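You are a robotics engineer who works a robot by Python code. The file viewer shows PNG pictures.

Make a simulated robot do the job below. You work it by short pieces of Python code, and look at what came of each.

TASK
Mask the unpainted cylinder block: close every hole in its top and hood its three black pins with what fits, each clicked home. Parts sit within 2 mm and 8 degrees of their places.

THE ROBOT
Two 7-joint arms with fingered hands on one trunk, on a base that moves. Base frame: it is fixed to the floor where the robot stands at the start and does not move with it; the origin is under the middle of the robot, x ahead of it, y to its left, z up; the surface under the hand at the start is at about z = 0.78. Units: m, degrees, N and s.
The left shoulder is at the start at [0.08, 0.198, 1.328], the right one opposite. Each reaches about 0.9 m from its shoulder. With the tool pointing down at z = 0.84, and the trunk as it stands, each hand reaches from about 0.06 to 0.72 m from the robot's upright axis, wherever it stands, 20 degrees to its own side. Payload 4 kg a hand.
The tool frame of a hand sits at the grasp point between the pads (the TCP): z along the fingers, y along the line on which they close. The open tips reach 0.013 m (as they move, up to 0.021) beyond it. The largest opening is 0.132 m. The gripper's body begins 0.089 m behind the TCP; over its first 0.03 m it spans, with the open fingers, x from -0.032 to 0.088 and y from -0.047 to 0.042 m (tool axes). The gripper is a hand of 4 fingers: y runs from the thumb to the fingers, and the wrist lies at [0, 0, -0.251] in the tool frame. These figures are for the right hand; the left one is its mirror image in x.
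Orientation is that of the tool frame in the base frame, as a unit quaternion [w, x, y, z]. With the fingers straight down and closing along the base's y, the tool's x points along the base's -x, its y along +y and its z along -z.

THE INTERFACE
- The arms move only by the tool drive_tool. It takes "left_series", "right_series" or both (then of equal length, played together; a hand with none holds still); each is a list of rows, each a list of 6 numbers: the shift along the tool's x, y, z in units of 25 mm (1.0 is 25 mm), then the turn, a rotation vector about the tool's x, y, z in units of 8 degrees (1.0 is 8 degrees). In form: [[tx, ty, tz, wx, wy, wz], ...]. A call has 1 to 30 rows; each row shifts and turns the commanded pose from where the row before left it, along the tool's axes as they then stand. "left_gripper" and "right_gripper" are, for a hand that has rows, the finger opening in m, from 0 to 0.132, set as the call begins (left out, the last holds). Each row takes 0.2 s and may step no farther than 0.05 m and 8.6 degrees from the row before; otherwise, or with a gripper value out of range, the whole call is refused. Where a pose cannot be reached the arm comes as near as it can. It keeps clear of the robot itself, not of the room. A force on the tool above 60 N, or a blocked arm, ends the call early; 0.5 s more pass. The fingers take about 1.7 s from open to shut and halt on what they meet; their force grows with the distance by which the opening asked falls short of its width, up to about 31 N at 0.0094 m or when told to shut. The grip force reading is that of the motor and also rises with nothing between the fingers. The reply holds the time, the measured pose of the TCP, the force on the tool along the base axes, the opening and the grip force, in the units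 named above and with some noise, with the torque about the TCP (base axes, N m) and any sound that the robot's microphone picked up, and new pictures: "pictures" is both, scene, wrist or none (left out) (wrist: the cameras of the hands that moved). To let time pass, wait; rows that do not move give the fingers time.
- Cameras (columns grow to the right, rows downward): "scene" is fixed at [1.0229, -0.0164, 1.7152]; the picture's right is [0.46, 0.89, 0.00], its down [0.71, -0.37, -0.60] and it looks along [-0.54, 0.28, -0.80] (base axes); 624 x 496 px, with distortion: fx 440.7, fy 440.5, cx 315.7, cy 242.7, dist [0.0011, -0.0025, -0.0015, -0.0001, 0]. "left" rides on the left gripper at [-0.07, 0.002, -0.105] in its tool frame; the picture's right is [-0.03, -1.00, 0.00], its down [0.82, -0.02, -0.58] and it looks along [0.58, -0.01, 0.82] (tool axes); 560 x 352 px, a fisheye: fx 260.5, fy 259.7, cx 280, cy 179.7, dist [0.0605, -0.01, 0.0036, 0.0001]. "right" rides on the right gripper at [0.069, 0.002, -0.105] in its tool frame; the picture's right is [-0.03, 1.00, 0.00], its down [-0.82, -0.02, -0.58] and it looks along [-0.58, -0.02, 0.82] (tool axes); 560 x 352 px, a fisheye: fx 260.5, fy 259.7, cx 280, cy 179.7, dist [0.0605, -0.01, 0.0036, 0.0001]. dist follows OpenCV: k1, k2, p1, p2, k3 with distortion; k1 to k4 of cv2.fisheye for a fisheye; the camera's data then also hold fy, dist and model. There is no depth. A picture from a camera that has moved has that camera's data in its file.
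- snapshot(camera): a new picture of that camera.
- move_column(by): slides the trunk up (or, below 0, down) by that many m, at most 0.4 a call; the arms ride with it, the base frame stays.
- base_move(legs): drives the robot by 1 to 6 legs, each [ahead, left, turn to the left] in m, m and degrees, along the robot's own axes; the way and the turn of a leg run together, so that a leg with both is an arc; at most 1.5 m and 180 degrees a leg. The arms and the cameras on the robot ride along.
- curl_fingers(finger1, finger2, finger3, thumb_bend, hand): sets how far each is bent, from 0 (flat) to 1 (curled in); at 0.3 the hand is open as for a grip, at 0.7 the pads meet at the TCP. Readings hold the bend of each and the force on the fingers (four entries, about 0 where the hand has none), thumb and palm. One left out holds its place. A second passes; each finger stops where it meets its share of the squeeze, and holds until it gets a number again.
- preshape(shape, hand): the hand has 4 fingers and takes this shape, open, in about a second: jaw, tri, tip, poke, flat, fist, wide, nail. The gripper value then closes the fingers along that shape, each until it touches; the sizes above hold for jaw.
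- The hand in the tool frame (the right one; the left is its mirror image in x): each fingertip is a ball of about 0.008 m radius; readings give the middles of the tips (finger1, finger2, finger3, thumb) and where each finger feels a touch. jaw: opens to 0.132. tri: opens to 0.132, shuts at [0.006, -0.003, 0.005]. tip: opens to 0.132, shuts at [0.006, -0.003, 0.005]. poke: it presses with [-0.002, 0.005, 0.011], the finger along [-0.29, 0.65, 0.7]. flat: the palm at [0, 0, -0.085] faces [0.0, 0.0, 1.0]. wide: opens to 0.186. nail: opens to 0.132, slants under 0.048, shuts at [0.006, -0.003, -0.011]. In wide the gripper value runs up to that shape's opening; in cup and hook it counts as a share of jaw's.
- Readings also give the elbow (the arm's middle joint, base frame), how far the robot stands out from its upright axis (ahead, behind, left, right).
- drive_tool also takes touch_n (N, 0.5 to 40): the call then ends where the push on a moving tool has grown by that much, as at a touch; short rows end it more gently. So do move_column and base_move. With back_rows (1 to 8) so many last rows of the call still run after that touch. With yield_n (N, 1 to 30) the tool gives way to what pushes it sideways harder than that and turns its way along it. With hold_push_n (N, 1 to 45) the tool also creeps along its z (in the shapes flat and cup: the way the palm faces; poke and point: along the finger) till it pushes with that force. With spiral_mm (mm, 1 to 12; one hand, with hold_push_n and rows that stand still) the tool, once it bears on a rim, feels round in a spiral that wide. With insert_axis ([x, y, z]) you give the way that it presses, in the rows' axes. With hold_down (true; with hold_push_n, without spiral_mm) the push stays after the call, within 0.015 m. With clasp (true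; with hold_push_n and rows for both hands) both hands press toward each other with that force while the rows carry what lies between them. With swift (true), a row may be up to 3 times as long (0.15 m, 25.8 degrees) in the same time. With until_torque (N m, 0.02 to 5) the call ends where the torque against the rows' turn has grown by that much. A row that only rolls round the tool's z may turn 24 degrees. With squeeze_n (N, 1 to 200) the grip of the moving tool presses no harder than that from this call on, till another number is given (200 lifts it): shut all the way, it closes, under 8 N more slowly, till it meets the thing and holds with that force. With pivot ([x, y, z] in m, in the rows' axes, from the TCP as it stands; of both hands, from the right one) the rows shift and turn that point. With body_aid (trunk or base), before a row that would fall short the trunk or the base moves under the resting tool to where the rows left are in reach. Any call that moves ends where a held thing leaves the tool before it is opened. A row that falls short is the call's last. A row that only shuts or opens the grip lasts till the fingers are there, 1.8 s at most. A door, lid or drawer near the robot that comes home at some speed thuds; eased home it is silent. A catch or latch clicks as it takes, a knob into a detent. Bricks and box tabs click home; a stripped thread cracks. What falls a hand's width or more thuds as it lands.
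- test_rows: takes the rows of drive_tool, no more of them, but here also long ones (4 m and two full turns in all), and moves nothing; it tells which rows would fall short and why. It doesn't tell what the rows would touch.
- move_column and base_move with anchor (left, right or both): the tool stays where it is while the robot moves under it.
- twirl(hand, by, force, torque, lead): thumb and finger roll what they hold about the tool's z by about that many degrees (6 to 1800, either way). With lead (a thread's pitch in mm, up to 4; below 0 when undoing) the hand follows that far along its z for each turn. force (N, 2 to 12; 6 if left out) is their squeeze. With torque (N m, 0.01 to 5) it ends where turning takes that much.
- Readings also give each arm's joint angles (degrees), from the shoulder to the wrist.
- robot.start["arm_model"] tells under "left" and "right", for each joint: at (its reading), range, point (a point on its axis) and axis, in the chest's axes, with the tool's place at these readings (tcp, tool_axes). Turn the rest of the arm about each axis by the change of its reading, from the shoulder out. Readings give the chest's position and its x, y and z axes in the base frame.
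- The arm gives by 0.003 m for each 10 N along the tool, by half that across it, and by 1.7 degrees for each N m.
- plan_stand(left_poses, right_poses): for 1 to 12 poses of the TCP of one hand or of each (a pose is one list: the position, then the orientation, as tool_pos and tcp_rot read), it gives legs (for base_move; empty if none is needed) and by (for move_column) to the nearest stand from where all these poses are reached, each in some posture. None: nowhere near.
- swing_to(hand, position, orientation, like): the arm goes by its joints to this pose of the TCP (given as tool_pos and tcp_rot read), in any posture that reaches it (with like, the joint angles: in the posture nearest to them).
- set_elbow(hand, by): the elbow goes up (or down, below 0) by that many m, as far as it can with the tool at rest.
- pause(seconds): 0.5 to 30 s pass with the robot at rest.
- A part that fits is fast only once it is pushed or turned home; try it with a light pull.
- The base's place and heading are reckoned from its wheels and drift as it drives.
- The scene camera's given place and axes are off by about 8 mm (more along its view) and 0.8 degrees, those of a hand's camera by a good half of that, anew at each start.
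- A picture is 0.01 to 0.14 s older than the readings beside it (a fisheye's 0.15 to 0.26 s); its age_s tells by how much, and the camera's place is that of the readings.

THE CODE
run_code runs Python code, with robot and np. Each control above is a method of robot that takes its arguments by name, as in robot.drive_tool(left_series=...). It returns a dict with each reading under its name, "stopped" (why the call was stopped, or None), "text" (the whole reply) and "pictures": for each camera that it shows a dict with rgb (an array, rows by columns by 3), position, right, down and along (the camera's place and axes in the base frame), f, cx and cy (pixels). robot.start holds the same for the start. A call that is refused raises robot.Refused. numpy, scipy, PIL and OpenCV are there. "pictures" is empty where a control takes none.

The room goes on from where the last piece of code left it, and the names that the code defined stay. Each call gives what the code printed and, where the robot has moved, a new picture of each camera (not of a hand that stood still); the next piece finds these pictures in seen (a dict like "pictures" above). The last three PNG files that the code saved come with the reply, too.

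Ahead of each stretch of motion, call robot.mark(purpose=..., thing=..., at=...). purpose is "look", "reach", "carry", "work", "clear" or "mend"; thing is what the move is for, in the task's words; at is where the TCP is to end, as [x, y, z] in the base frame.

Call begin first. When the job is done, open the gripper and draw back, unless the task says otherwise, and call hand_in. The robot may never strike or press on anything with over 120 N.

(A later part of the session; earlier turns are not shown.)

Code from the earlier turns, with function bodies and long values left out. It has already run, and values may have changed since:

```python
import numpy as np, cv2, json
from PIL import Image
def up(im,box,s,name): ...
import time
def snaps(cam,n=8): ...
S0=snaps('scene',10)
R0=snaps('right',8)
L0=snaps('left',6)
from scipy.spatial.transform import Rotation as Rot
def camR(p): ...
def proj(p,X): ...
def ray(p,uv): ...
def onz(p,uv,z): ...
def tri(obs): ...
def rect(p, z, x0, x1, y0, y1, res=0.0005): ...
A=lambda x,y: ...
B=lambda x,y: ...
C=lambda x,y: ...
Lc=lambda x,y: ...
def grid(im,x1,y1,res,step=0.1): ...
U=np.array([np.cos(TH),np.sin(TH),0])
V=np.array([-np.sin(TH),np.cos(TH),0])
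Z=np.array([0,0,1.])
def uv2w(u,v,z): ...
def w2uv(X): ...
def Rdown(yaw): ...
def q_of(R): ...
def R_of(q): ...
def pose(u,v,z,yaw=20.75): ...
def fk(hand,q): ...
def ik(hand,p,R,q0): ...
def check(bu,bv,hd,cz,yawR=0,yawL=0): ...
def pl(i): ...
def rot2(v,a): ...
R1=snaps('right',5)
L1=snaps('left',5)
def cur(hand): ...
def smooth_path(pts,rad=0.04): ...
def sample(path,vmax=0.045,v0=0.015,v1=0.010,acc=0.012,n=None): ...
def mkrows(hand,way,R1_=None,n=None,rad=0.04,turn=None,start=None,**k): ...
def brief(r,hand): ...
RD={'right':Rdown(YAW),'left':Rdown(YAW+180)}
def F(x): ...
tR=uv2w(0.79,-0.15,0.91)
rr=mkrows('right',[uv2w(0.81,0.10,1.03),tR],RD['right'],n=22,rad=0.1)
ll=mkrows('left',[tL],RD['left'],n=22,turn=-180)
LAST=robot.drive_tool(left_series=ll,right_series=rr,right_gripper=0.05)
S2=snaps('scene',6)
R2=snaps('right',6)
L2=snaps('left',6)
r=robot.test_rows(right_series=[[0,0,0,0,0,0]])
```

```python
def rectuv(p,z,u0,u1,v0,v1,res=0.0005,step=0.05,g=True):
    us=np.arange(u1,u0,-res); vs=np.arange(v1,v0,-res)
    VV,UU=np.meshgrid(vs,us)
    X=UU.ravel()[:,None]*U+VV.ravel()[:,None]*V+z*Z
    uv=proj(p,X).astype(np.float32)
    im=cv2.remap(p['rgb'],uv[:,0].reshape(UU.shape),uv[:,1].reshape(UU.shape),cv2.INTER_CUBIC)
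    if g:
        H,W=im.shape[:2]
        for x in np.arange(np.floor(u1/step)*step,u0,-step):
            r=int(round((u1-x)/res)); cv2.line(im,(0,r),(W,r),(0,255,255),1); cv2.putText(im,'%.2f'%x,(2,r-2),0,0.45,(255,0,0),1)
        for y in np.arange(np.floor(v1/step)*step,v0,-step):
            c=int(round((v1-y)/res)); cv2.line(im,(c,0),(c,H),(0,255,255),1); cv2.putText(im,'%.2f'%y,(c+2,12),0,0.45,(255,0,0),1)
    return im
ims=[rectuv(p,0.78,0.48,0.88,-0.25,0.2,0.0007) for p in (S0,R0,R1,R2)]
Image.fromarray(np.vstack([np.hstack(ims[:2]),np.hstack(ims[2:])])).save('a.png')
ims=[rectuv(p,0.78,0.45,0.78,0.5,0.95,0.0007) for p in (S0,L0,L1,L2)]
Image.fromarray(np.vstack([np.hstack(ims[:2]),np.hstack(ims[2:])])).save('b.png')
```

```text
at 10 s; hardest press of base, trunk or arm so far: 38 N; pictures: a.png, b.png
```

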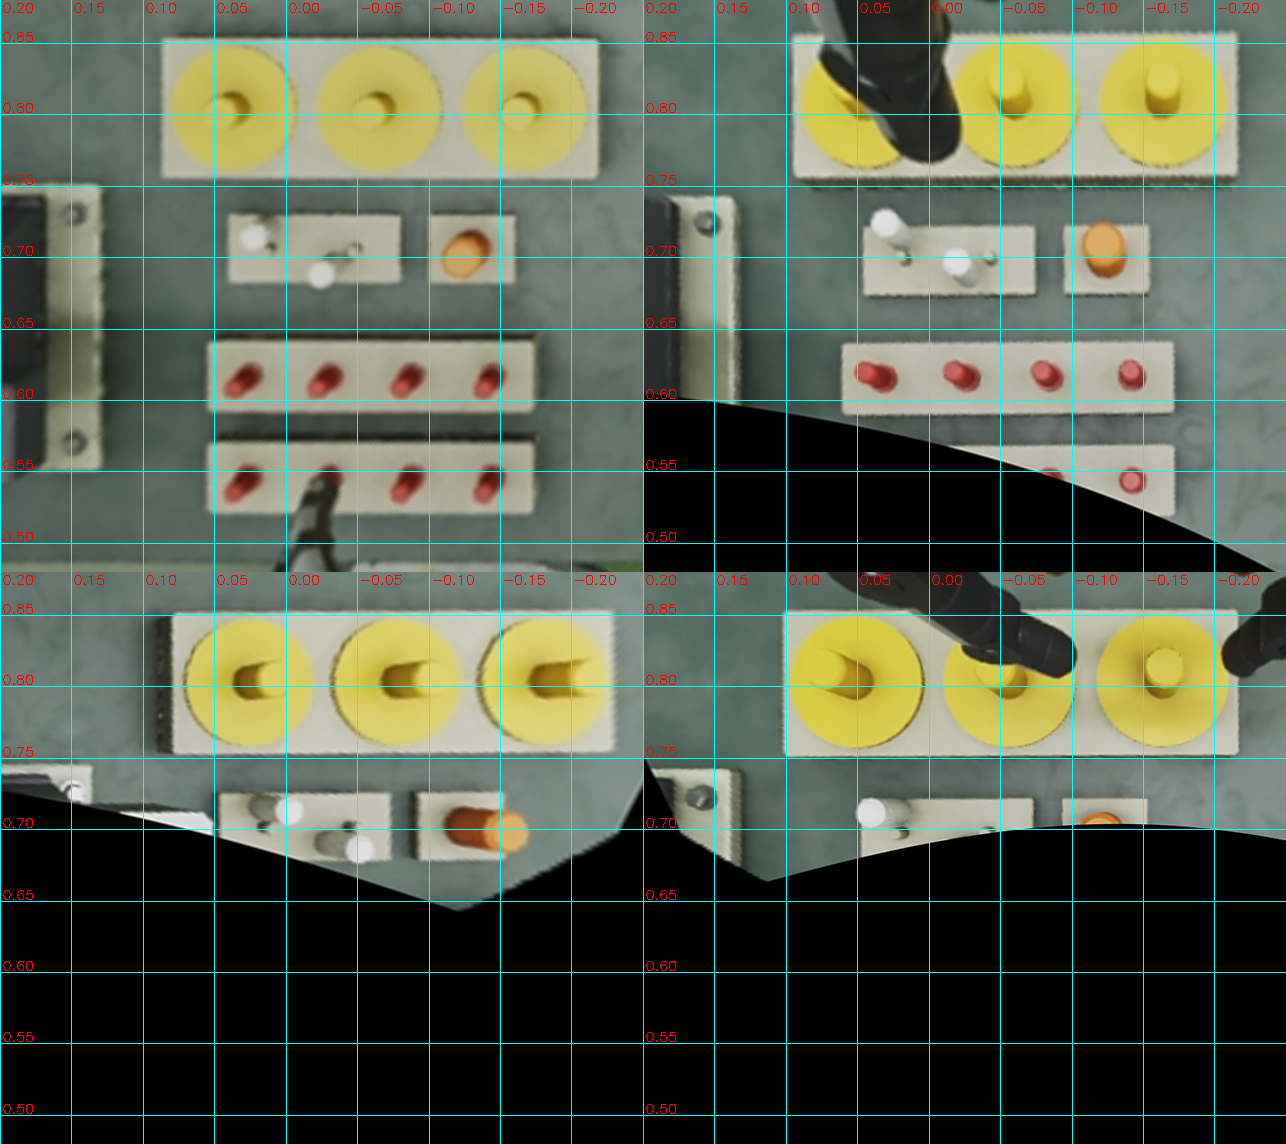

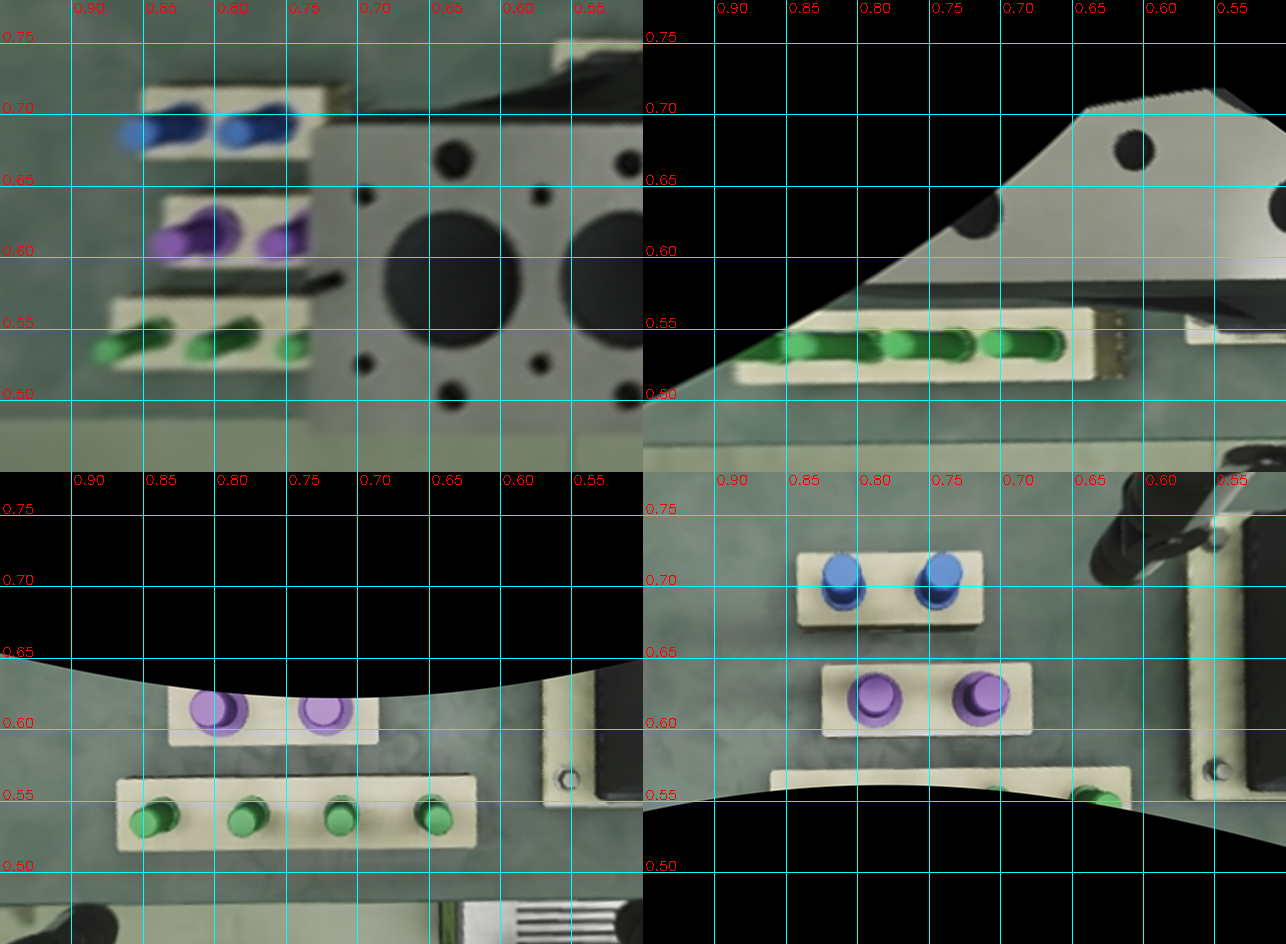

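```python
from scipy.ndimage import map_coordinates, gaussian_filter
PR={}   # parameters: name -> [value, prior mean, prior sigma]
def par(n,v,s): PR[n]=[float(v),float(v),float(s)]
for c,(st,sr) in {'scene':(0.008,0.8),'right':(0.004,0.5),'left':(0.004,0.5)}.items():
    for i in range(3): par(f'{c}_t{i}',0,st); par(f'{c}_r{i}',0,np.radians(sr))
par('odo_x',0,0.01);par('odo_y',0,0.01);par('odo_a',0,np.radians(0.7)); par('phi',0,np.radians(2))
PRIM={}
def addrect(n,u,v,hu,hv,z,zn=None):
    for k,x in zip(('u','v','hu','hv'),(u,v,hu,hv)): par(f'{n}_{k}',x,0.05)
    zn=zn or n+'_z'
    if zn not in PR: par(zn,z,0.05)
    PRIM[n]=dict(t='rect',z=zn,f='beige',sg=1)
def addcirc(n,u,v,r,z,rn,zn,f,sg):
    par(n+'_u',u,0.05);par(n+'_v',v,0.05)
    if rn not in PR: par(rn,r,0.02)
    if zn not in PR: par(zn,z,0.05)
    PRIM[n]=dict(t='circ',z=zn,r=rn,f=f,sg=sg)
addrect('yrack',0.803,-0.062,0.050,0.154,0.775)
addrect('wrack',0.701,-0.016,0.025,0.06,0.76,'low_z'); addrect('orack',0.701,-0.126,0.025,0.03,0.76,'low_z')
addrect('rrack2',0.616,-0.057,0.025,0.115,0.773,'rr_z'); addrect('rrack1',0.545,-0.057,0.025,0.115,0.773,'rr_z')
addrect('grack',0.543,0.74,0.025,0.126,0.775); addrect('prack',0.619,0.755,0.025,0.074,0.775); addrect('brack',0.697,0.782,0.025,0.065,0.775)
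addrect('plate',0.648,0.352,0.10,0.218,0.765)
for i,v in enumerate((-0.164,-0.062,0.04)): addcirc(f'Y{i}',0.803,v,0.045,0.777,'Y_r','Y_z','yellow',1)
hs={'B0':(0.516,0.467,'B'),'B1':(0.480,0.562,'B'),'B2':(0.444,0.657,'B'),
 'hr_n0':(0.488,0.402,'hr'),'hr_n1':(0.4525,0.4975,'hr'),'hr_n2':(0.4165,0.5925,'hr'),'hr_n3':(0.381,0.688,'hr'),
 'hr_f0':(0.580,0.4365,'hr'),'hr_f1':(0.544,0.5315,'hr'),'hr_f2':(0.508,0.6265,'hr'),'hr_f3':(0.4715,0.722,'hr'),
 'hb_n0':(0.451,0.4425,'hb'),'hg_n1':(0.4175,0.538,'hg'),'hg_n2':(0.3815,0.6335,'hg'),'hg_f0':(0.579,0.4905,'hg'),'hg_f1':(0.5435,0.585,'hg'),'hb_f2':(0.509,0.6815,'hb')}
for n,(x,y,k) in hs.items():
    u,v,_=w2uv([x,y,0]); addcirc(n,u,v,{'B':0.0395,'hr':0.006,'hg':0.008,'hb':0.011}[k],0.943,k+'_r','deck_z','lum',-1)
def val(): return {k:v[0] for k,v in PR.items()}
def outline(n,x,t):
    d=PRIM[n]; u,v,z=x[n+'_u'],x[n+'_v'],x[d['z']]
    if d['t']=='circ':
        a=x[d['r']]*np.cos(2*np.pi*t); b=x[d['r']]*np.sin(2*np.pi*t)
    else:
        s=np.floor(t*4).astype(int)%4; f=(t*4%1)*2-1; hu,hv=x[n+'_hu'],x[n+'_hv']
        a=np.choose(s,[hu+0*f,-f*hu,-hu+0*f,f*hu]); b=np.choose(s,[f*hv,hv+0*f,-f*hv,-hv+0*f])
        c,s_=np.cos(x['phi']),np.sin(x['phi']); a,b=c*a-s_*b,s_*a+c*b
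    return (u+a)[:,None]*U+(v+b)[:,None]*V+z*Z
def cam(p,x=None):
    x=x or val(); c=p['cam']; R=camR(p); pos=np.array(p['position'],float)
    pos=pos+R@np.array([x[f'{c}_t{i}'] for i in range(3)]); R=R@Rot.from_rotvec([x[f'{c}_r{i}'] for i in range(3)]).as_matrix()
    if p.get('old'):
        Q=Rot.from_euler('z',x['odo_a']).as_matrix(); pos=Q@pos+[x['odo_x'],x['odo_y'],0]; R=Q@R
    q=dict(p); q.update(position=pos,right=R[:,0],down=R[:,1],along=R[:,2]); return q
PICS={'S0':S0,'R0':R0,'R1':R1,'R2':R2,'L0':L0,'L1':L1,'L2':L2}
for k,p in PICS.items(): p['cam']={'S':'scene','R':'right','L':'left'}[k[0]]; p['old']=k in('R0','L0')
def feat(p,f):
    k='_f_'+f
    if k not in p:
        a=p['f32'] if 'f32' in p else p['rgb'].astype(np.float32); r,g,b=a[...,0],a[...,1],a[...,2]
        p[k]={'beige':r,'lum':(r+g+b)/3,'yellow':(r+g)/2-b,'red':r-(g+b)/2,'green':g-(r+b)/2,'blue':b-(r+g)/2,'purple':(r+b)/2-g,'orange':r-b,'white':b}[f]
        p[k]=gaussian_filter(p[k],0.5)
    return p[k]
def samp(im,uv): return map_coordinates(im,[uv[...,1],uv[...,0]],order=3 if uv.size<0 else 1,mode='nearest')
def edges(p,n,x,coarse=0,win=2.0,minc=10):
    d=PRIM[n]; q=cam(p,x)
    if d['t']=='rect':
        t=np.concatenate([(s+np.linspace(0.08 if s%2==0 else 0.15,0.92 if s%2==0 else 0.85,24 if s%2==0 else 12))/4 for s in range(4)])
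    else: t=np.linspace(0,1,48 if x[d['r']]>0.02 else 20,endpoint=False)
    X=outline(n,x,t); uv=proj(q,X); tg=proj(q,outline(n,x,t+1e-4))-uv
    nr=np.stack([tg[:,1],-tg[:,0]],1); nr/=np.linalg.norm(nr,axis=1)[:,None]
    cen=proj(q,X.mean(0))[0]
    if np.mean(np.sum(nr*(uv-cen),1))<0: nr=-nr
    H,W=p['rgb'].shape[:2]; ok=(uv[:,0]>4)&(uv[:,0]<W-5)&(uv[:,1]>3)&(uv[:,1]<H-5)&(((X-q['position'])@q['along'])>0.02)
    if p['cam']!='scene': ok&=np.hypot(uv[:,0]-280,uv[:,1]-180)<285
    if ok.sum()<8: return None
    t,uv,nr=t[ok],uv[ok],nr[ok]; im=feat(p,d['f'])*d['sg']; sh=np.zeros(2)
    if coarse:
        g=np.arange(-coarse,coarse+.1,1.); best=-1e9
        for a in g:
            for b in g:
                w=uv+[a,b]; s=np.clip(samp(im,w-nr*0.8)-samp(im,w+nr*0.8),-10,50).mean()-0.02*(a*a+b*b)
                if s>best: best,sh=s,np.array([a,b])
    o=np.arange(-win-1,win+1.01,0.25); w=(uv+sh)[:,None,:]+o[None,:,None]*nr[:,None,:]
    pr=samp(im,w); gr=pr[:,:-8]-pr[:,8:]; oo=o[4:-4]
    k=gr.argmax(1); gm=gr.max(1); good=(k>0)&(k<len(oo)-1)&(gm>minc)
    wg=np.clip(gr-0.6*gm[:,None],0,None)*(abs(oo[None,:]-oo[k][:,None])<1.6); off=(wg*oo).sum(1)/np.maximum(wg.sum(1),1e-9)
    e=uv+sh+off[:,None]*nr
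    lum=feat(p,'lum')
    if d['sg']>0: good&=samp(lum,e-2*nr)>60
    if d['f']=='yellow': good&=samp(lum,e+2.5*nr)>90
    if d['sg']<0: good&=samp(lum,e+2.5*nr)>70
    if good.sum()<8: return None
    return t[good],e[good],nr[good]
VIS={'S0':[n for n in PRIM if n not in('plate',)],
 'R0':['yrack','wrack','orack','rrack1','rrack2','Y0','Y1','Y2'],'R1':['yrack','wrack','orack','Y0','Y1','Y2','plate'],'R2':['yrack','wrack','orack','Y0','Y1','Y2'],
 'L0':['grack','hg_n1','hr_n2','hg_n2'],'L1':['grack','prack','plate','hr_n3'],'L2':['grack','prack','brack','plate']}
VIS['S0'].append('plate');VIS['R0'].append('plate')
def bundle(coarse=0,win=2.0,free=None,pics=None,verbose=True):
    x=val(); OB=[]
    for k in (pics or VIS):
        for n in VIS[k]:
            e=edges(PICS[k],n,x,coarse,win)
            if e is not None: OB.append((k,n)+e)
    names=free or list(PR); sg=np.array([PR[n][2] for n in names]); mu=np.array([PR[n][1] for n in names]); x0=np.array([PR[n][0] for n in names])
    def res(xx,sel=None):
        cs={}; out=[]
        for i,(k,n,t,e,nr) in enumerate(OB):
            if sel is not None and not sel[i]: out.append(base[i]); continue
            if k not in cs: cs[k]=cam(PICS[k],xx)
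            out.append(np.sum((proj(cs[k],outline(n,xx,t))-e)*nr,1))
        return out
    def dep(pn):
        if pn.startswith('odo'): return [PICS[o[0]]['old'] for o in OB]
        if pn=='phi': return [PRIM[o[1]]['t']=='rect' for o in OB]
        if pn.split('_')[0] in('scene','right','left'): return [PICS[o[0]]['cam']==pn.split('_')[0] for o in OB]
        return [pn.startswith(o[1]+'_') or pn in (PRIM[o[1]]['z'],PRIM[o[1]].get('r')) for o in OB]
    for it in range(3):
        base=res(x); r0=np.concatenate(base); J=np.zeros((len(r0),len(names)))
        for j,pn in enumerate(names):
            xx=dict(x); xx[pn]+=1e-5; J[:,j]=(np.concatenate(res(xx,dep(pn)))-r0)/1e-5
        dx=np.zeros(len(names)); xc=np.array([x[n] for n in names])
        for s in (3,1.5,0.7,0.4,0.3,0.3):
            rr_=r0+J@dx; w=1/(1+(rr_/s)**2)/0.8**2
            Hh=J.T@(J*w[:,None])+np.diag(1/sg**2); dx=np.linalg.solve(Hh,-J.T@(w*r0)-(xc-mu)/sg**2)
        for j,pn in enumerate(names): x[pn]+=dx[j]
    for n in names: PR[n][0]=x[n]
    global SD,OBS; SD=dict(zip(names,np.sqrt(np.diag(np.linalg.inv(Hh))))); OBS=OB
    base=res(x)
    if verbose:
        for k in (pics or VIS):
            print(k,' '.join('%s:%d/%.2f'%(o[1],len(b),np.median(abs(b))) for o,b in zip(OB,base) if o[0]==k))
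def overlay(k,box,s,name,prims=None):
    p=PICS[k] if isinstance(k,str) else k; x0,y0,x1,y1=box; im=cv2.resize(p['rgb'][y0:y1,x0:x1],None,fx=s,fy=s,interpolation=cv2.INTER_CUBIC); x=val(); q=cam(p,x)
    for n in prims or VIS[k]:
        uv=(proj(q,outline(n,x,np.linspace(0,1,120,endpoint=False)))-[x0,y0]+.5)*s-.5
        for a in uv: cv2.circle(im,(int(round(a[0])),int(round(a[1]))),1,(255,0,255),-1)
    if name: Image.fromarray(im).save(name)
    return im
t=time.time()
bundle(coarse=8,verbose=False); bundle(coarse=5,verbose=False); bundle(coarse=2,verbose=False); bundle()
print(time.time()-t)
def showp(pre=None):
    print('; '.join('%s %.2f±%.2f'%((n,)+((np.degrees(v[0]),np.degrees(SD.get(n,0))) if (n[-3:-1]=='_r' and n[-1].isdigit()) or n in('phi','odo_a') else (v[0]*1000,SD.get(n,0)*1000))) for n,v in PR.items() if pre is None or any(n.startswith(s) for s in pre)))
showp()
overlay('S0',(220,110,530,460),3,'a.png'); overlay('R2',(180,0,520,230),3,'b.png')
```

```text
S0 yrack:72/0.06 wrack:70/0.06 orack:72/0.06 rrack2:72/0.08 rrack1:69/0.06 grack:37/0.21 prack:55/0.27 brack:61/0.12 Y0:48/0.06 Y1:48/0.06 Y2:48/0.07 B0:48/0.05 B1:48/0.05 B2:48/0.05 hr_n0:20/0.03 hr_n1:20/0.03 hr_n2:20/0.04 hr_n3:20/0.07 hr_f0:20/0.04 hr_f1:20/0.08 hr_f2:20/0.04 hr_f3:20/0.04 hb_n0:20/0.03 hg_n1:20/0.42 hg_n2:20/0.24 hg_f0:20/0.31 hg_f1:20/0.29 hb_f2:20/0.04 plate:38/0.14
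R0 yrack:64/0.07 wrack:67/0.06 orack:72/0.11 rrack1:27/0.07 rrack2:72/0.07 Y0:48/0.12 Y1:41/0.11 Y2:22/0.10 plate:10/0.26
R1 yrack:67/0.07 wrack:46/0.13 orack:27/0.20 Y0:46/0.12 Y1:48/0.09 Y2:48/0.07 plate:24/0.11
R2 yrack:61/0.08 wrack:35/0.12 orack:30/0.12 Y0:45/0.06 Y1:31/0.16 Y2:48/0.15
L0 grack:53/0.06 hg_n1:20/0.28
L1 grack:72/0.07 prack:41/0.06 plate:10/0.12
L2 grack:32/0.10 prack:72/0.07 brack:70/0.11 plate:17/0.08
6.008104562759399
scene_t0 1.04±3.52; scene_r0 -0.07±0.18; scene_t1 -8.50±3.70; scene_r1 -0.03±0.16; scene_t2 7.63±2.93; scene_r2 0.05±0.11; right_t0 0.46±1.83; right_r0 0.12±0.15; right_t1 2.47±2.14; right_r1 -0.37±0.05; right_t2 0.26±2.36; right_r2 0.27±0.04; left_t0 1.37±0.94; left_r0 -0.38±0.28; left_t1 -4.27±2.11; left_r1 -0.37±0.15; left_t2 -0.59±2.47; left_r2 0.58±0.12; odo_x -0.44±0.98; odo_y 3.92±0.67; odo_a -0.04±0.06; phi -0.14±0.07; yrack_u 800.23±1.03; yrack_v -63.46±1.81; yrack_hu 48.12±0.12; yrack_hv 150.06±0.21; yrack_z 794.23±2.80; wrack_u 700.44±1.02; wrack_v -13.43±1.81; wrack_hu 23.69±0.15; wrack_hv 59.80±0.19; low_z 782.40±2.81; orack_u 700.17±1.10; orack_v -123.20±1.83; orack_hu 23.52±0.15; orack_hv 29.74±0.19; rrack2_u 615.93±1.13; rrack2_v -56.98±1.89; rrack2_hu 24.23±0.16; rrack2_hv 112.29±0.30; rr_z 794.53±2.89; rrack1_u 545.99±1.19; rrack1_v -56.67±1.89; rrack1_hu 24.38±0.29; rrack1_hv 112.32±0.40; grack_u 546.31±0.18; grack_v 739.89±0.24; grack_hu 24.22±0.13; grack_hv 120.55±0.35; grack_z 791.60±3.01; prack_u 616.43±0.16; prack_v 754.59±0.16; prack_hu 24.13±0.15; prack_hv 70.28±0.32; prack_z 791.90±3.08; brack_u 691.66±0.35; brack_v 778.32±0.31; brack_hu 24.39±0.18; brack_hv 62.39±0.28; brack_z 791.02±3.06; plate_u 645.69±0.60; plate_v 353.19±0.70; plate_hu 100.51±0.43; plate_hv 216.16±1.15; plate_z 779.57±3.19; Y0_u 799.93±1.10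; Y0_v -163.28±1.82; Y_r 42.98±0.08; Y_z 796.65±2.80; Y1_u 800.17±1.04; Y1_v -63.54±1.81; Y2_u 800.48±0.99; Y2_v 36.28±1.80; B0_u 645.82±1.04; B0_v 253.22±1.92; B_r 39.29±0.22; deck_z 951.73±3.13; B1_u 646.05±1.00; B1_v 353.42±2.01; B2_u 646.29±0.96; B2_v 453.46±2.12; hr_n0_u 597.50±1.19; hr_n0_v 203.24±1.99; hr_r 5.47±0.18; hr_n1_u 598.10±1.15; hr_n1_v 303.37±2.09; hr_n2_u 598.05±1.13; hr_n2_v 403.53±2.21; hr_n3_u 598.26±1.13; hr_n3_v 503.70±2.36; hr_f0_u 693.83±1.18; hr_f0_v 202.86±1.93; hr_f1_u 693.90±1.16; hr_f1_v 302.97±2.01; hr_f2_u 694.17±1.13; hr_f2_v 402.88±2.10; hr_f3_u 694.37±1.12; hr_f3_v 503.34±2.23; hb_n0_u 577.66±1.18; hb_n0_v 253.43±2.06; hb_r 11.06±0.36; hg_n1_u 579.42±0.84; hg_n1_v 354.15±1.89; hg_r 8.59±0.19; hg_n2_u 580.05±1.27; hg_n2_v 453.77±2.40; hg_f0_u 711.89±1.36; hg_f0_v 252.97±2.06; hg_f1_u 712.14±1.34; hg_f1_v 352.87±2.14; hb_f2_u 714.42±1.12; hb_f2_v 452.88±2.15
at 10 s; hardest press of base, trunk or arm so far: 38 N; pictures: a.png, b.png
```

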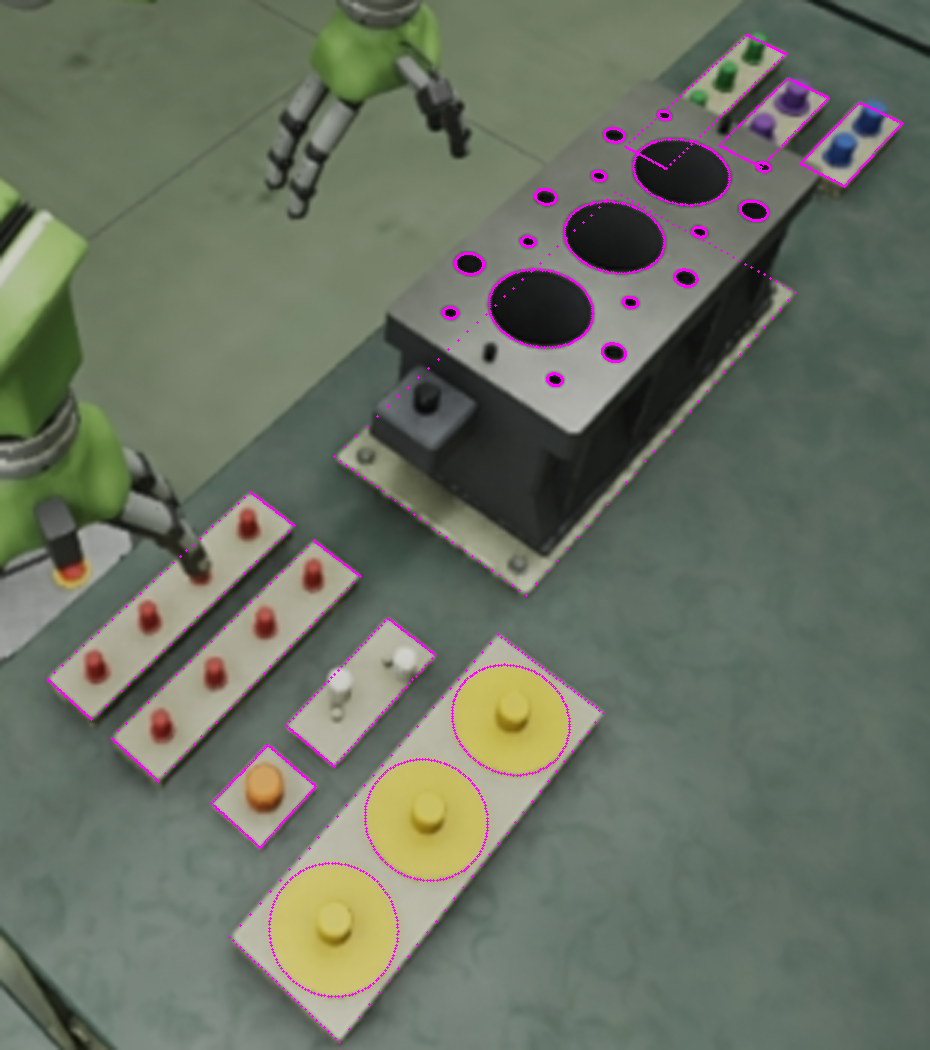

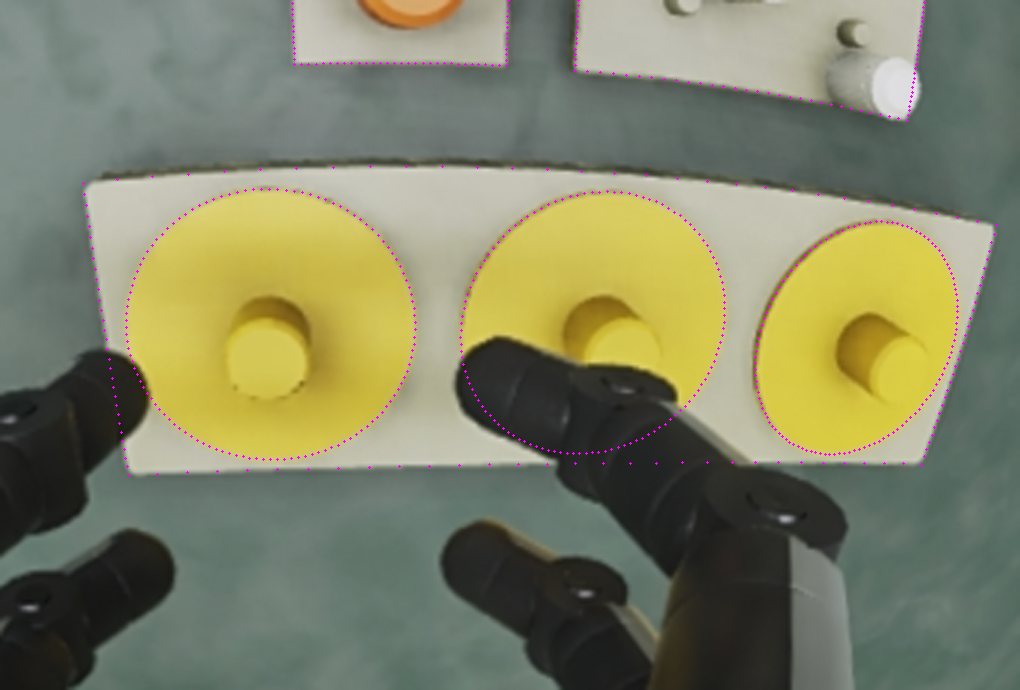

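```python
MOUNT={'right':dict(t=np.array([0.069,0.002,-0.105]),along=np.array([-0.5775,-0.0155,0.8163]),right=np.array([-0.0260,0.9997,0.0006])),
       'left':dict(t=np.array([-0.070,0.002,-0.105]),along=np.array([0.5764,-0.015,0.8171]),right=np.array([-0.0252,-0.9997,-0.0006]))}
for h,m_ in MOUNT.items():
    M=np.array([m_['right'],np.cross(m_['along'],m_['right']),m_['along']]).T; u_,s_,vt=np.linalg.svd(M); m_['R']=u_@vt
def handpose(p):
    m_=MOUNT[p['cam']]; R=camR(p)@m_['R'].T
    return np.array(p['position'])-R@m_['t'],Rot.from_matrix(R)
def ball_outline(q,c,r,n=60):
    d=c-q['position']; L=np.linalg.norm(d); d=d/L; a=np.cross(d,[0.3,0.5,0.8]); a/=np.linalg.norm(a); b=np.cross(d,a)
    t=np.linspace(0,2*np.pi,n,endpoint=False)[:,None]
    return proj(q,c-d*r*r/L+r*np.sqrt(1-(r/L)**2)*(np.cos(t)*a+np.sin(t)*b))
def tipov(p,box,s,name=None,r=0.008):
    x0,y0,x1,y1=box; im=cv2.resize(p['rgb'][y0:y1,x0:x1],None,fx=s,fy=s,interpolation=cv2.INTER_CUBIC)
    im=(255*(im/255.)**0.6).astype(np.uint8)
    q=cam(dict(p,old=False)); T,R=handpose(p)
    for tp in p['st'][p['cam']+'_fingertips']:
        for a in (ball_outline(q,T+R.apply(tp),r)-[x0,y0]+.5)*s-.5: cv2.circle(im,(int(round(a[0])),int(round(a[1]))),1,(255,0,255),-1)
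    if name: Image.fromarray(im).save(name)
    return im
tipov(R2,(160,95,410,235),5,'a.png')
Image.fromarray(np.hstack([tipov(R1,(100,100,200,220),6),tipov(R1,(370,100,470,220),6)])).save('b.png')
Image.fromarray(np.hstack([tipov(L1,(100,100,200,220),6),tipov(L1,(370,100,470,220),6)])).save('c.png')
```

```text
at 10 s; hardest press of base, trunk or arm so far: 38 N; pictures: a.png, b.png, c.png
```

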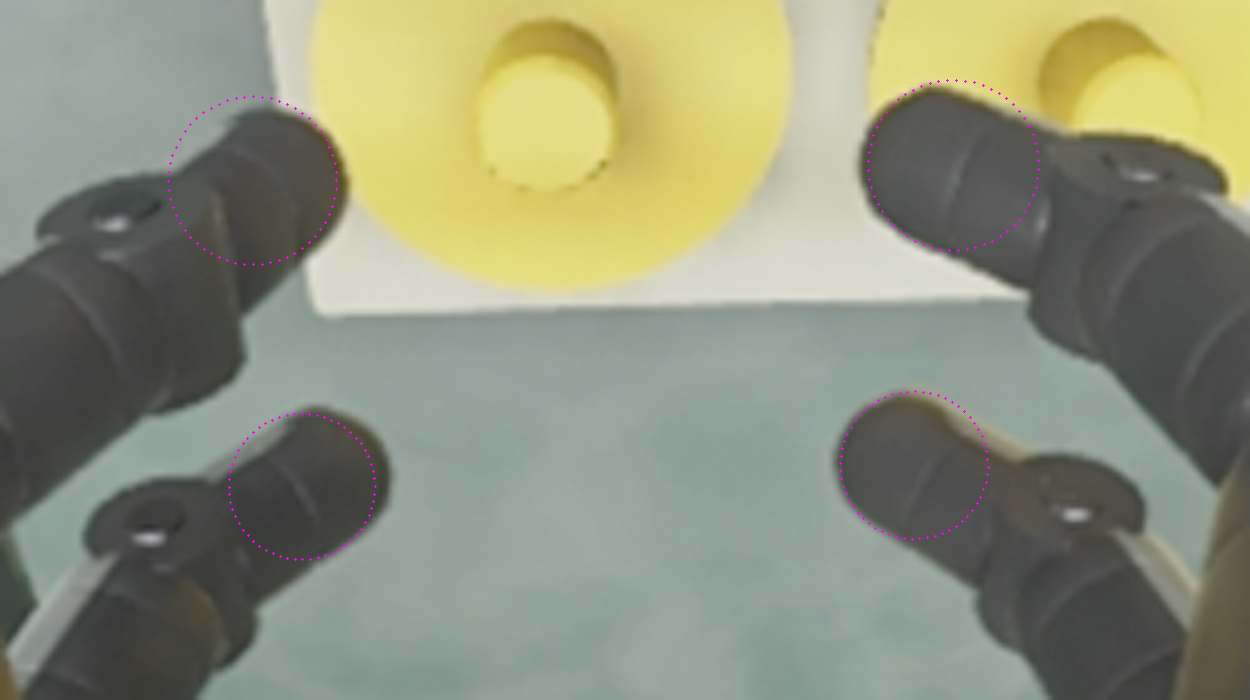

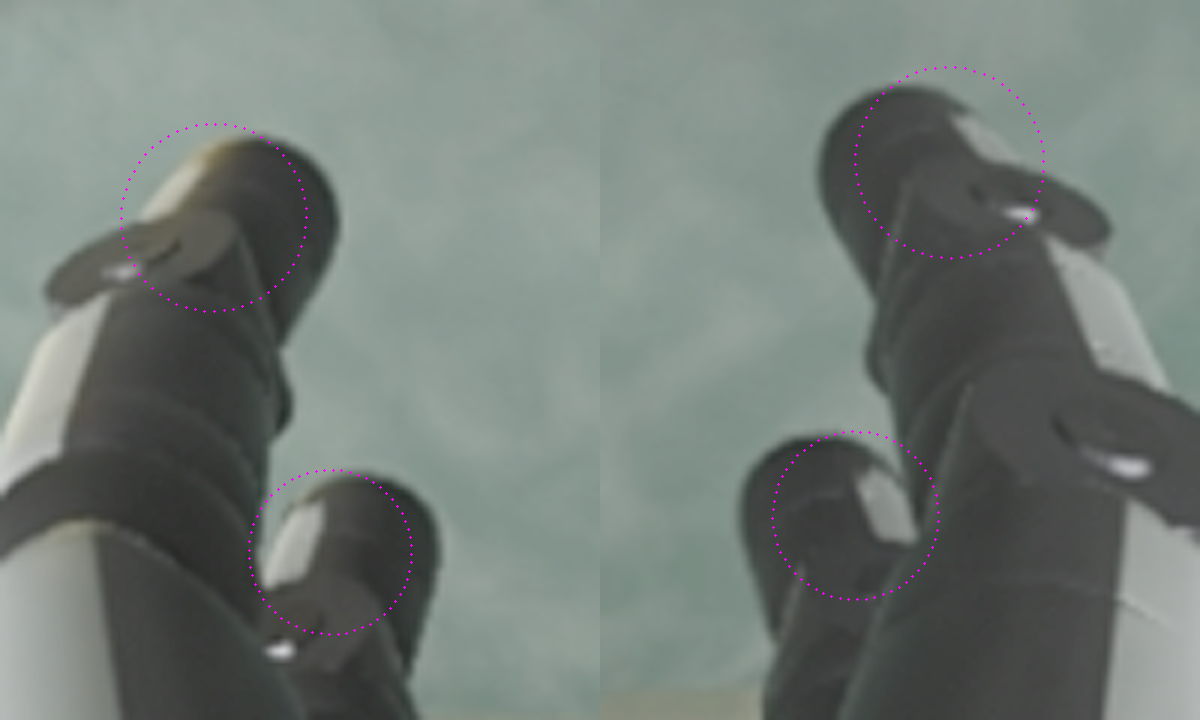

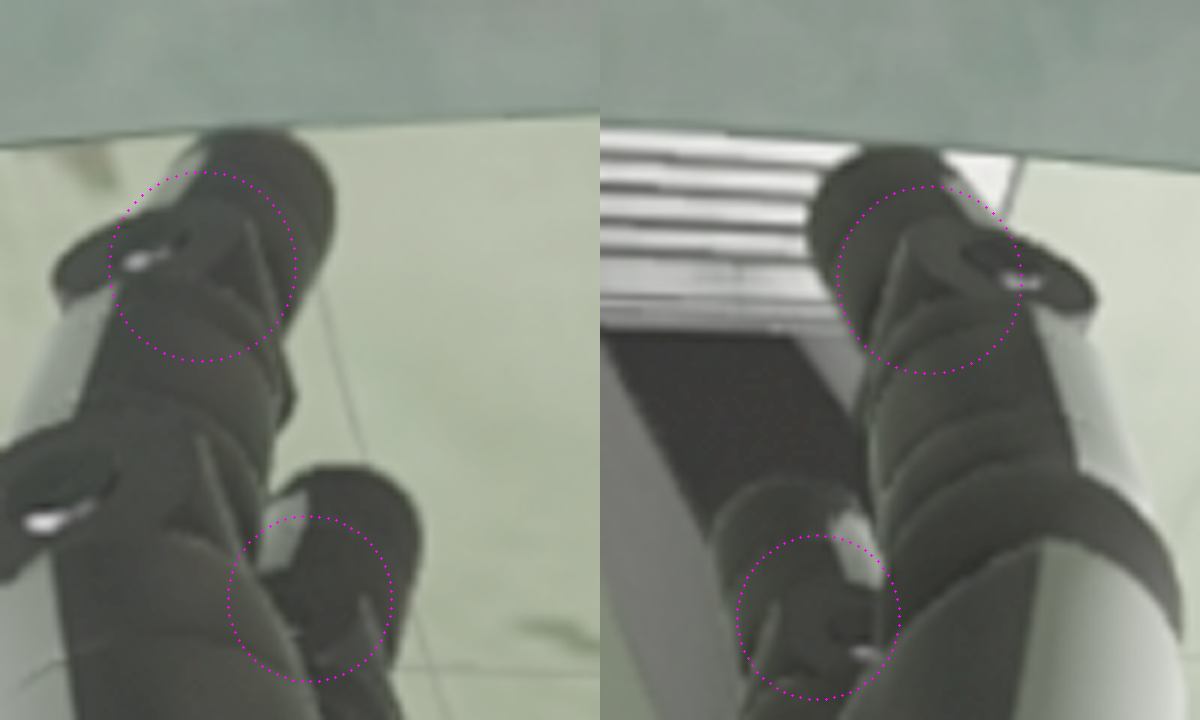

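```python
robot.mark(purpose="reach",thing="yellow bore plug",at=F(uv2w(0.818,-0.163,0.813)))
LAST=robot.move_column(by=-0.05)
brief(LAST,'right');brief(LAST,'left')
NP=[3]
def shot(hand,n=3,vis=None,name=None):
    p=snaps(hand,n); p['cam']=hand; p['st']=LAST; p['old']=False
    k=name or hand[0].upper()+str(NP[0]); NP[0]+=1; PICS[k]=p; p['key']=k
    if vis: VIS[k]=vis
    T,R=handpose(p); print(k,'hand by camera',w2uv(T),'reading minus that, mm',np.round(w2uv(np.array(LAST[hand+'_tool_pos'])-T)*1000,1),'rot',np.round(np.degrees((R*RD[hand].inv()).as_rotvec()),2))
    return p
p=shot('right',4,['yrack','Y0','Y1','Y2','wrack']); pl_=shot('left',4,['prack','brack','plate'])
# separate radius for each green hole, as a check of their sizes
for n in ('hg_n1','hg_n2','hg_f0','hg_f1','hb_n0','hb_f2'):
    par(n+'_r',PR[PRIM[n]['r']][0],0.02); PRIM[n]['r']=n+'_r'
bundle(coarse=3,verbose=False); bundle(); showp(['right','left','Y','deck','hg','hb','B'])
```

```text
t 10.8 right uvz [ 0.787  -0.1496  0.8613] rot err [-0.1 -0.  -0.2] F [0.  0.1 0.3] w 0.0502 g 0.0 stop: None
t 10.8 left uvz [0.6478 0.8    0.9222] rot err [-0.   0.1 -0. ] F [-0.1 -0.3 -0.1] w 0.1321 g 0.1 stop: None
R3 hand by camera [ 0.7866 -0.152   0.8621] reading minus that, mm [ 0.5  2.3 -0.8] rot [-0.01  0.   -0.16]
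L4 hand by camera [0.65   0.8013 0.9234] reading minus that, mm [-2.2 -1.3 -1.2] rot [0.06 0.13 0.02]
S0 yrack:72/0.07 wrack:70/0.08 orack:72/0.07 rrack2:72/0.10 rrack1:69/0.05 grack:37/0.25 prack:55/0.27 brack:61/0.13 Y0:48/0.05 Y1:48/0.08 Y2:48/0.08 B0:48/0.05 B1:48/0.04 B2:48/0.05 hr_n0:20/0.03 hr_n1:20/0.03 hr_n2:20/0.04 hr_n3:20/0.07 hr_f0:20/0.04 hr_f1:20/0.08 hr_f2:20/0.04 hr_f3:20/0.04 hb_n0:20/0.03 hg_n1:20/0.37 hg_n2:20/0.04 hg_f0:20/0.05 hg_f1:20/0.04 hb_f2:20/0.04 plate:38/0.14
R0 yrack:64/0.08 wrack:67/0.08 orack:72/0.10 rrack1:27/0.05 rrack2:72/0.07 Y0:48/0.18 Y1:41/0.12 Y2:22/0.11 plate:10/0.22
R1 yrack:67/0.05 wrack:46/0.16 orack:27/0.14 Y0:46/0.10 Y1:48/0.09 Y2:48/0.05 plate:24/0.11
R2 yrack:62/0.18 wrack:37/0.35 orack:30/0.11 Y0:45/0.20 Y1:31/0.34 Y2:48/0.22
L0 grack:52/0.07 hg_n1:20/0.06
L1 grack:72/0.08 prack:41/0.07 plate:10/0.13
L2 grack:32/0.08 prack:72/0.08 brack:70/0.11 plate:17/0.10
R3 yrack:56/0.15 Y0:43/0.27 Y1:36/0.25 Y2:48/0.60 wrack:27/0.24
L4 prack:72/0.07 brack:65/0.10 plate:13/0.08
right_t0 1.09±1.81; right_r0 0.30±0.10; right_t1 3.53±1.94; right_r1 -0.35±0.04; right_t2 1.37±2.30; right_r2 0.23±0.04; left_t0 1.13±0.72; left_r0 -0.21±0.13; left_t1 -3.11±1.79; left_r1 -0.31±0.12; left_t2 -0.83±2.39; left_r2 0.60±0.09; Y0_u 800.64±0.95; Y0_v -162.34±1.81; Y_r 42.91±0.07; Y_z 796.64±2.78; Y1_u 800.69±0.92; Y1_v -62.68±1.79; Y2_u 800.97±0.88; Y2_v 37.07±1.78; B0_u 645.78±0.98; B0_v 254.76±1.89; B_r 39.34±0.22; deck_z 950.17±3.09; B1_u 645.92±0.95; B1_v 355.11±1.99; B2_u 646.05±0.94; B2_v 455.32±2.12; hb_n0_u 577.56±1.12; hb_n0_v 254.94±2.03; hb_r 11.00±20.00; hg_n1_u 580.19±0.75; hg_n1_v 356.57±1.76; hg_r 8.00±20.00; hg_n2_u 579.75±1.11; hg_n2_v 455.57±2.31; hg_f0_u 711.92±1.11; hg_f0_v 254.49±1.93; hg_f1_u 712.02±1.09; hg_f1_v 354.51±2.03; hb_f2_u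 714.27±1.09; hb_f2_v 454.77±2.15; hg_n1_r 8.92±0.18; hg_n2_r 7.85±0.56; hg_f0_r 7.78±0.46; hg_f1_r 7.79±0.49; hb_n0_r 11.12±0.50; hb_f2_r 11.03±0.52
at 11 s; hardest press of base, trunk or arm so far: 38 N; pictures: scene, right, left
```

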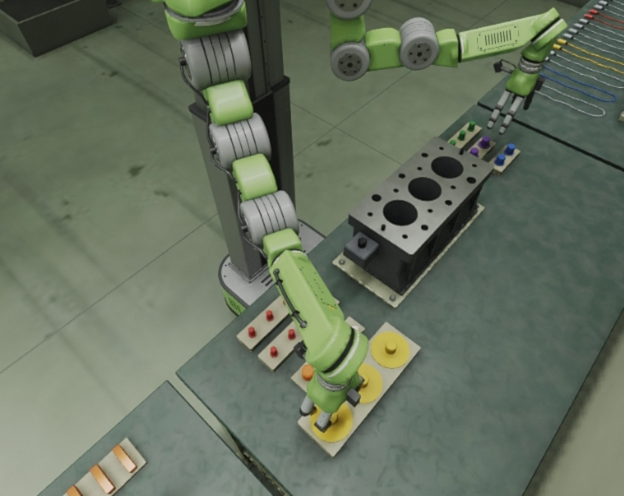

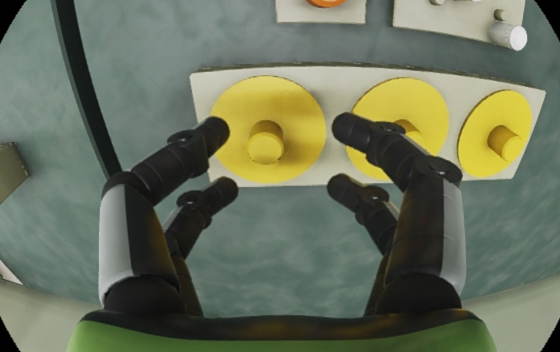

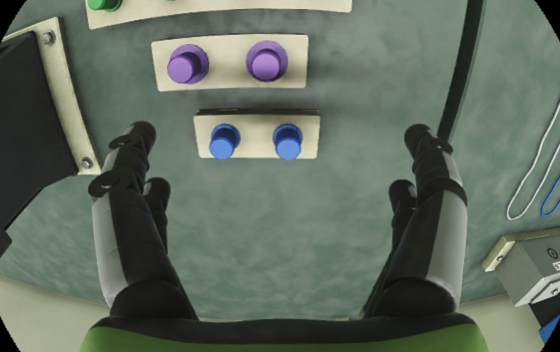

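```python
def addoff(k,st=0.0012,sr=0.08):
    for i in range(3): par(f'pic{k}_t{i}',0,st); par(f'pic{k}_r{i}',0,np.radians(sr))
for k,p in PICS.items():
    p['key']=k
    if k[0]!='S': addoff(k)
def cam(p,x=None):
    x=x or val(); c=p['cam']; R=camR(p); pos=np.array(p['position'],float)
    pos=pos+R@np.array([x[f'{c}_t{i}'] for i in range(3)]); R=R@Rot.from_rotvec([x[f'{c}_r{i}'] for i in range(3)]).as_matrix()
    k=p.get('key')
    if f'pic{k}_t0' in x:
        pos=pos+uv2w(*[x[f'pic{k}_t{i}'] for i in range(3)]); R=Rot.from_rotvec([x[f'pic{k}_r{i}'] for i in range(3)]).as_matrix()@R
    if p.get('old'):
        Q=Rot.from_euler('z',x['odo_a']).as_matrix(); pos=Q@pos+[x['odo_x'],x['odo_y'],0]; R=Q@R
    q=dict(p); q.update(position=pos,right=R[:,0],down=R[:,1],along=R[:,2]); return q
def bundle(coarse=0,win=2.0,free=None,pics=None,verbose=True,its=3):
    x=val(); OB=[]
    for k in (pics or VIS):
        for n in VIS[k]:
            e=edges(PICS[k],n,x,coarse,win)
            if e is not None: OB.append((k,n)+e)
    names=free or list(PR); sg=np.array([PR[n][2] for n in names]); mu=np.array([PR[n][1] for n in names])
    def res(xx,sel=None):
        cs={}; out=[]
        for i,(k,n,t,e,nr) in enumerate(OB):
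            if sel is not None and not sel[i]: out.append(base[i]); continue
            if k not in cs: cs[k]=cam(PICS[k],xx)
            out.append(np.sum((proj(cs[k],outline(n,xx,t))-e)*nr,1))
        return out
    def dep(pn):
        if pn.startswith('pic'): return [pn[3:-3]==o[0] for o in OB]
        if pn.startswith('odo'): return [PICS[o[0]]['old'] for o in OB]
        if pn=='phi': return [PRIM[o[1]]['t']=='rect' for o in OB]
        if pn.split('_')[0] in('scene','right','left'): return [PICS[o[0]]['cam']==pn.split('_')[0] for o in OB]
        return [pn.startswith(o[1]+'_') or pn in (PRIM[o[1]]['z'],PRIM[o[1]].get('r')) for o in OB]
    for it in range(its):
        base=res(x); r0=np.concatenate(base); J=np.zeros((len(r0),len(names)))
        for j,pn in enumerate(names):
            xx=dict(x); xx[pn]+=1e-5; J[:,j]=(np.concatenate(res(xx,dep(pn)))-r0)/1e-5
        dx=np.zeros(len(names)); xc=np.array([x[n] for n in names])
        for s in (3,1.5,0.7,0.4,0.3,0.3):
            rr_=r0+J@dx; w=1/(1+(rr_/s)**2)/0.6**2
            Hh=J.T@(J*w[:,None])+np.diag(1/sg**2); dx=np.linalg.solve(Hh,-J.T@(w*r0)-(xc-mu)/sg**2)
        for j,pn in enumerate(names): x[pn]+=dx[j]
    for n in names: PR[n][0]=x[n]
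    global SD,OBS; SD=dict(zip(names,np.sqrt(np.diag(np.linalg.inv(Hh))))); OBS=OB
    base=res(x)
    if verbose:
        for k in (pics or VIS):
            print(k,' '.join('%s:%d/%.2f'%(o[1],len(b),np.median(abs(b))) for o,b in zip(OB,base) if o[0]==k))
VIS['L0']=['grack','hg_n1']
bundle(coarse=2,verbose=False); bundle(); showp(['right','left','Y','deck','hg_n1','odo'])
def offs():
  for k,p in PICS.items():
    if f'pic{k}_t0' in PR:
        T,R=handpose(p); print(k,'fit',np.round([PR[f'pic{k}_t{i}'][0]*1000 for i in range(3)],1),np.round([np.degrees(PR[f'pic{k}_r{i}'][0]) for i in range(3)],2),'reading-cam',np.round(w2uv(np.array(p['st'][p['cam']+'_tool_pos'])-T)*1000,1))
offs()
```

```text
S0 yrack:72/0.08 wrack:70/0.07 orack:72/0.07 rrack2:72/0.07 rrack1:69/0.07 grack:37/0.24 prack:55/0.26 brack:62/0.12 Y0:48/0.06 Y1:48/0.08 Y2:48/0.07 B0:48/0.05 B1:48/0.05 B2:48/0.06 hr_n0:20/0.02 hr_n1:20/0.03 hr_n2:20/0.04 hr_n3:20/0.07 hr_f0:20/0.04 hr_f1:20/0.07 hr_f2:20/0.04 hr_f3:20/0.04 hb_n0:20/0.03 hg_n1:20/0.48 hg_n2:20/0.04 hg_f0:20/0.05 hg_f1:20/0.04 hb_f2:20/0.04 plate:38/0.12
R0 yrack:64/0.08 wrack:67/0.07 orack:72/0.11 rrack1:27/0.06 rrack2:72/0.06 Y0:48/0.11 Y1:41/0.11 Y2:22/0.09 plate:10/0.23
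R1 yrack:67/0.07 wrack:46/0.14 orack:27/0.18 Y0:46/0.11 Y1:48/0.10 Y2:48/0.07 plate:24/0.10
R2 yrack:61/0.10 wrack:36/0.14 orack:30/0.13 Y0:45/0.08 Y1:31/0.15 Y2:48/0.11
L0 grack:52/0.06 hg_n1:20/0.07
L1 grack:72/0.07 prack:41/0.06 plate:10/0.13
L2 grack:32/0.09 prack:72/0.07 brack:70/0.11 plate:17/0.13
R3 yrack:56/0.10 Y0:42/0.10 Y1:36/0.18 Y2:48/0.12 wrack:27/0.11
L4 prack:72/0.07 brack:65/0.10 plate:13/0.06
right_t0 1.22±2.19; right_r0 0.21±0.13; right_t1 2.79±2.33; right_r1 -0.41±0.10; right_t2 1.86±2.51; right_r2 0.18±0.12; left_t0 1.62±1.09; left_r0 -0.37±0.21; left_t1 -3.55±1.98; left_r1 -0.34±0.15; left_t2 -1.72±2.43; left_r2 0.54±0.15; odo_x -0.38±1.56; odo_y 3.55±1.67; odo_a -0.03±0.09; Y0_u 801.05±2.18; Y0_v -162.90±2.44; Y_r 43.03±0.12; Y_z 795.28±2.96; Y1_u 801.05±1.98; Y1_v -62.98±2.32; Y2_u 801.22±1.78; Y2_v 36.92±2.23; deck_z 950.78±3.18; hg_n1_u 579.88±1.15; hg_n1_v 354.73±2.02; hg_n1_r 8.86±0.16
R0 fit [-0.1  0.4  0.9] [ 0.   -0.02  0.02] reading-cam [-0.7  0.8 -0.4]
R1 fit [ 0.1  0.3 -0.4] [ 0.03  0.02 -0.  ] reading-cam [0.3 1.4 0.3]
R2 fit [ 0.1 -0.1  0.3] [-0.01  0.01  0.04] reading-cam [1.2 1.7 1. ]
L0 fit [ 0.2 -0.3 -0.6] [-0.01 -0.   -0.02] reading-cam [-2.   0.5 -2.3]
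L1 fit [-0.2  0.   0.1] [-0.    0.01  0.01] reading-cam [-0.6 -1.7 -2. ]
L2 fit [-0.2  0.   0.4] [-0.   -0.   -0.01] reading-cam [-0.8 -0.2 -2.1]
R3 fit [ 0.4 -0.4 -0.8] [-0.04 -0.01 -0.06] reading-cam [ 0.5  2.3 -0.8]
L4 fit [-0.  -0.1  0.1] [-0.   -0.01 -0.  ] reading-cam [-2.2 -1.3 -1.2]
at 11 s; hardest press of base, trunk or arm so far: 38 N; pictures: none, as the robot has not moved
```

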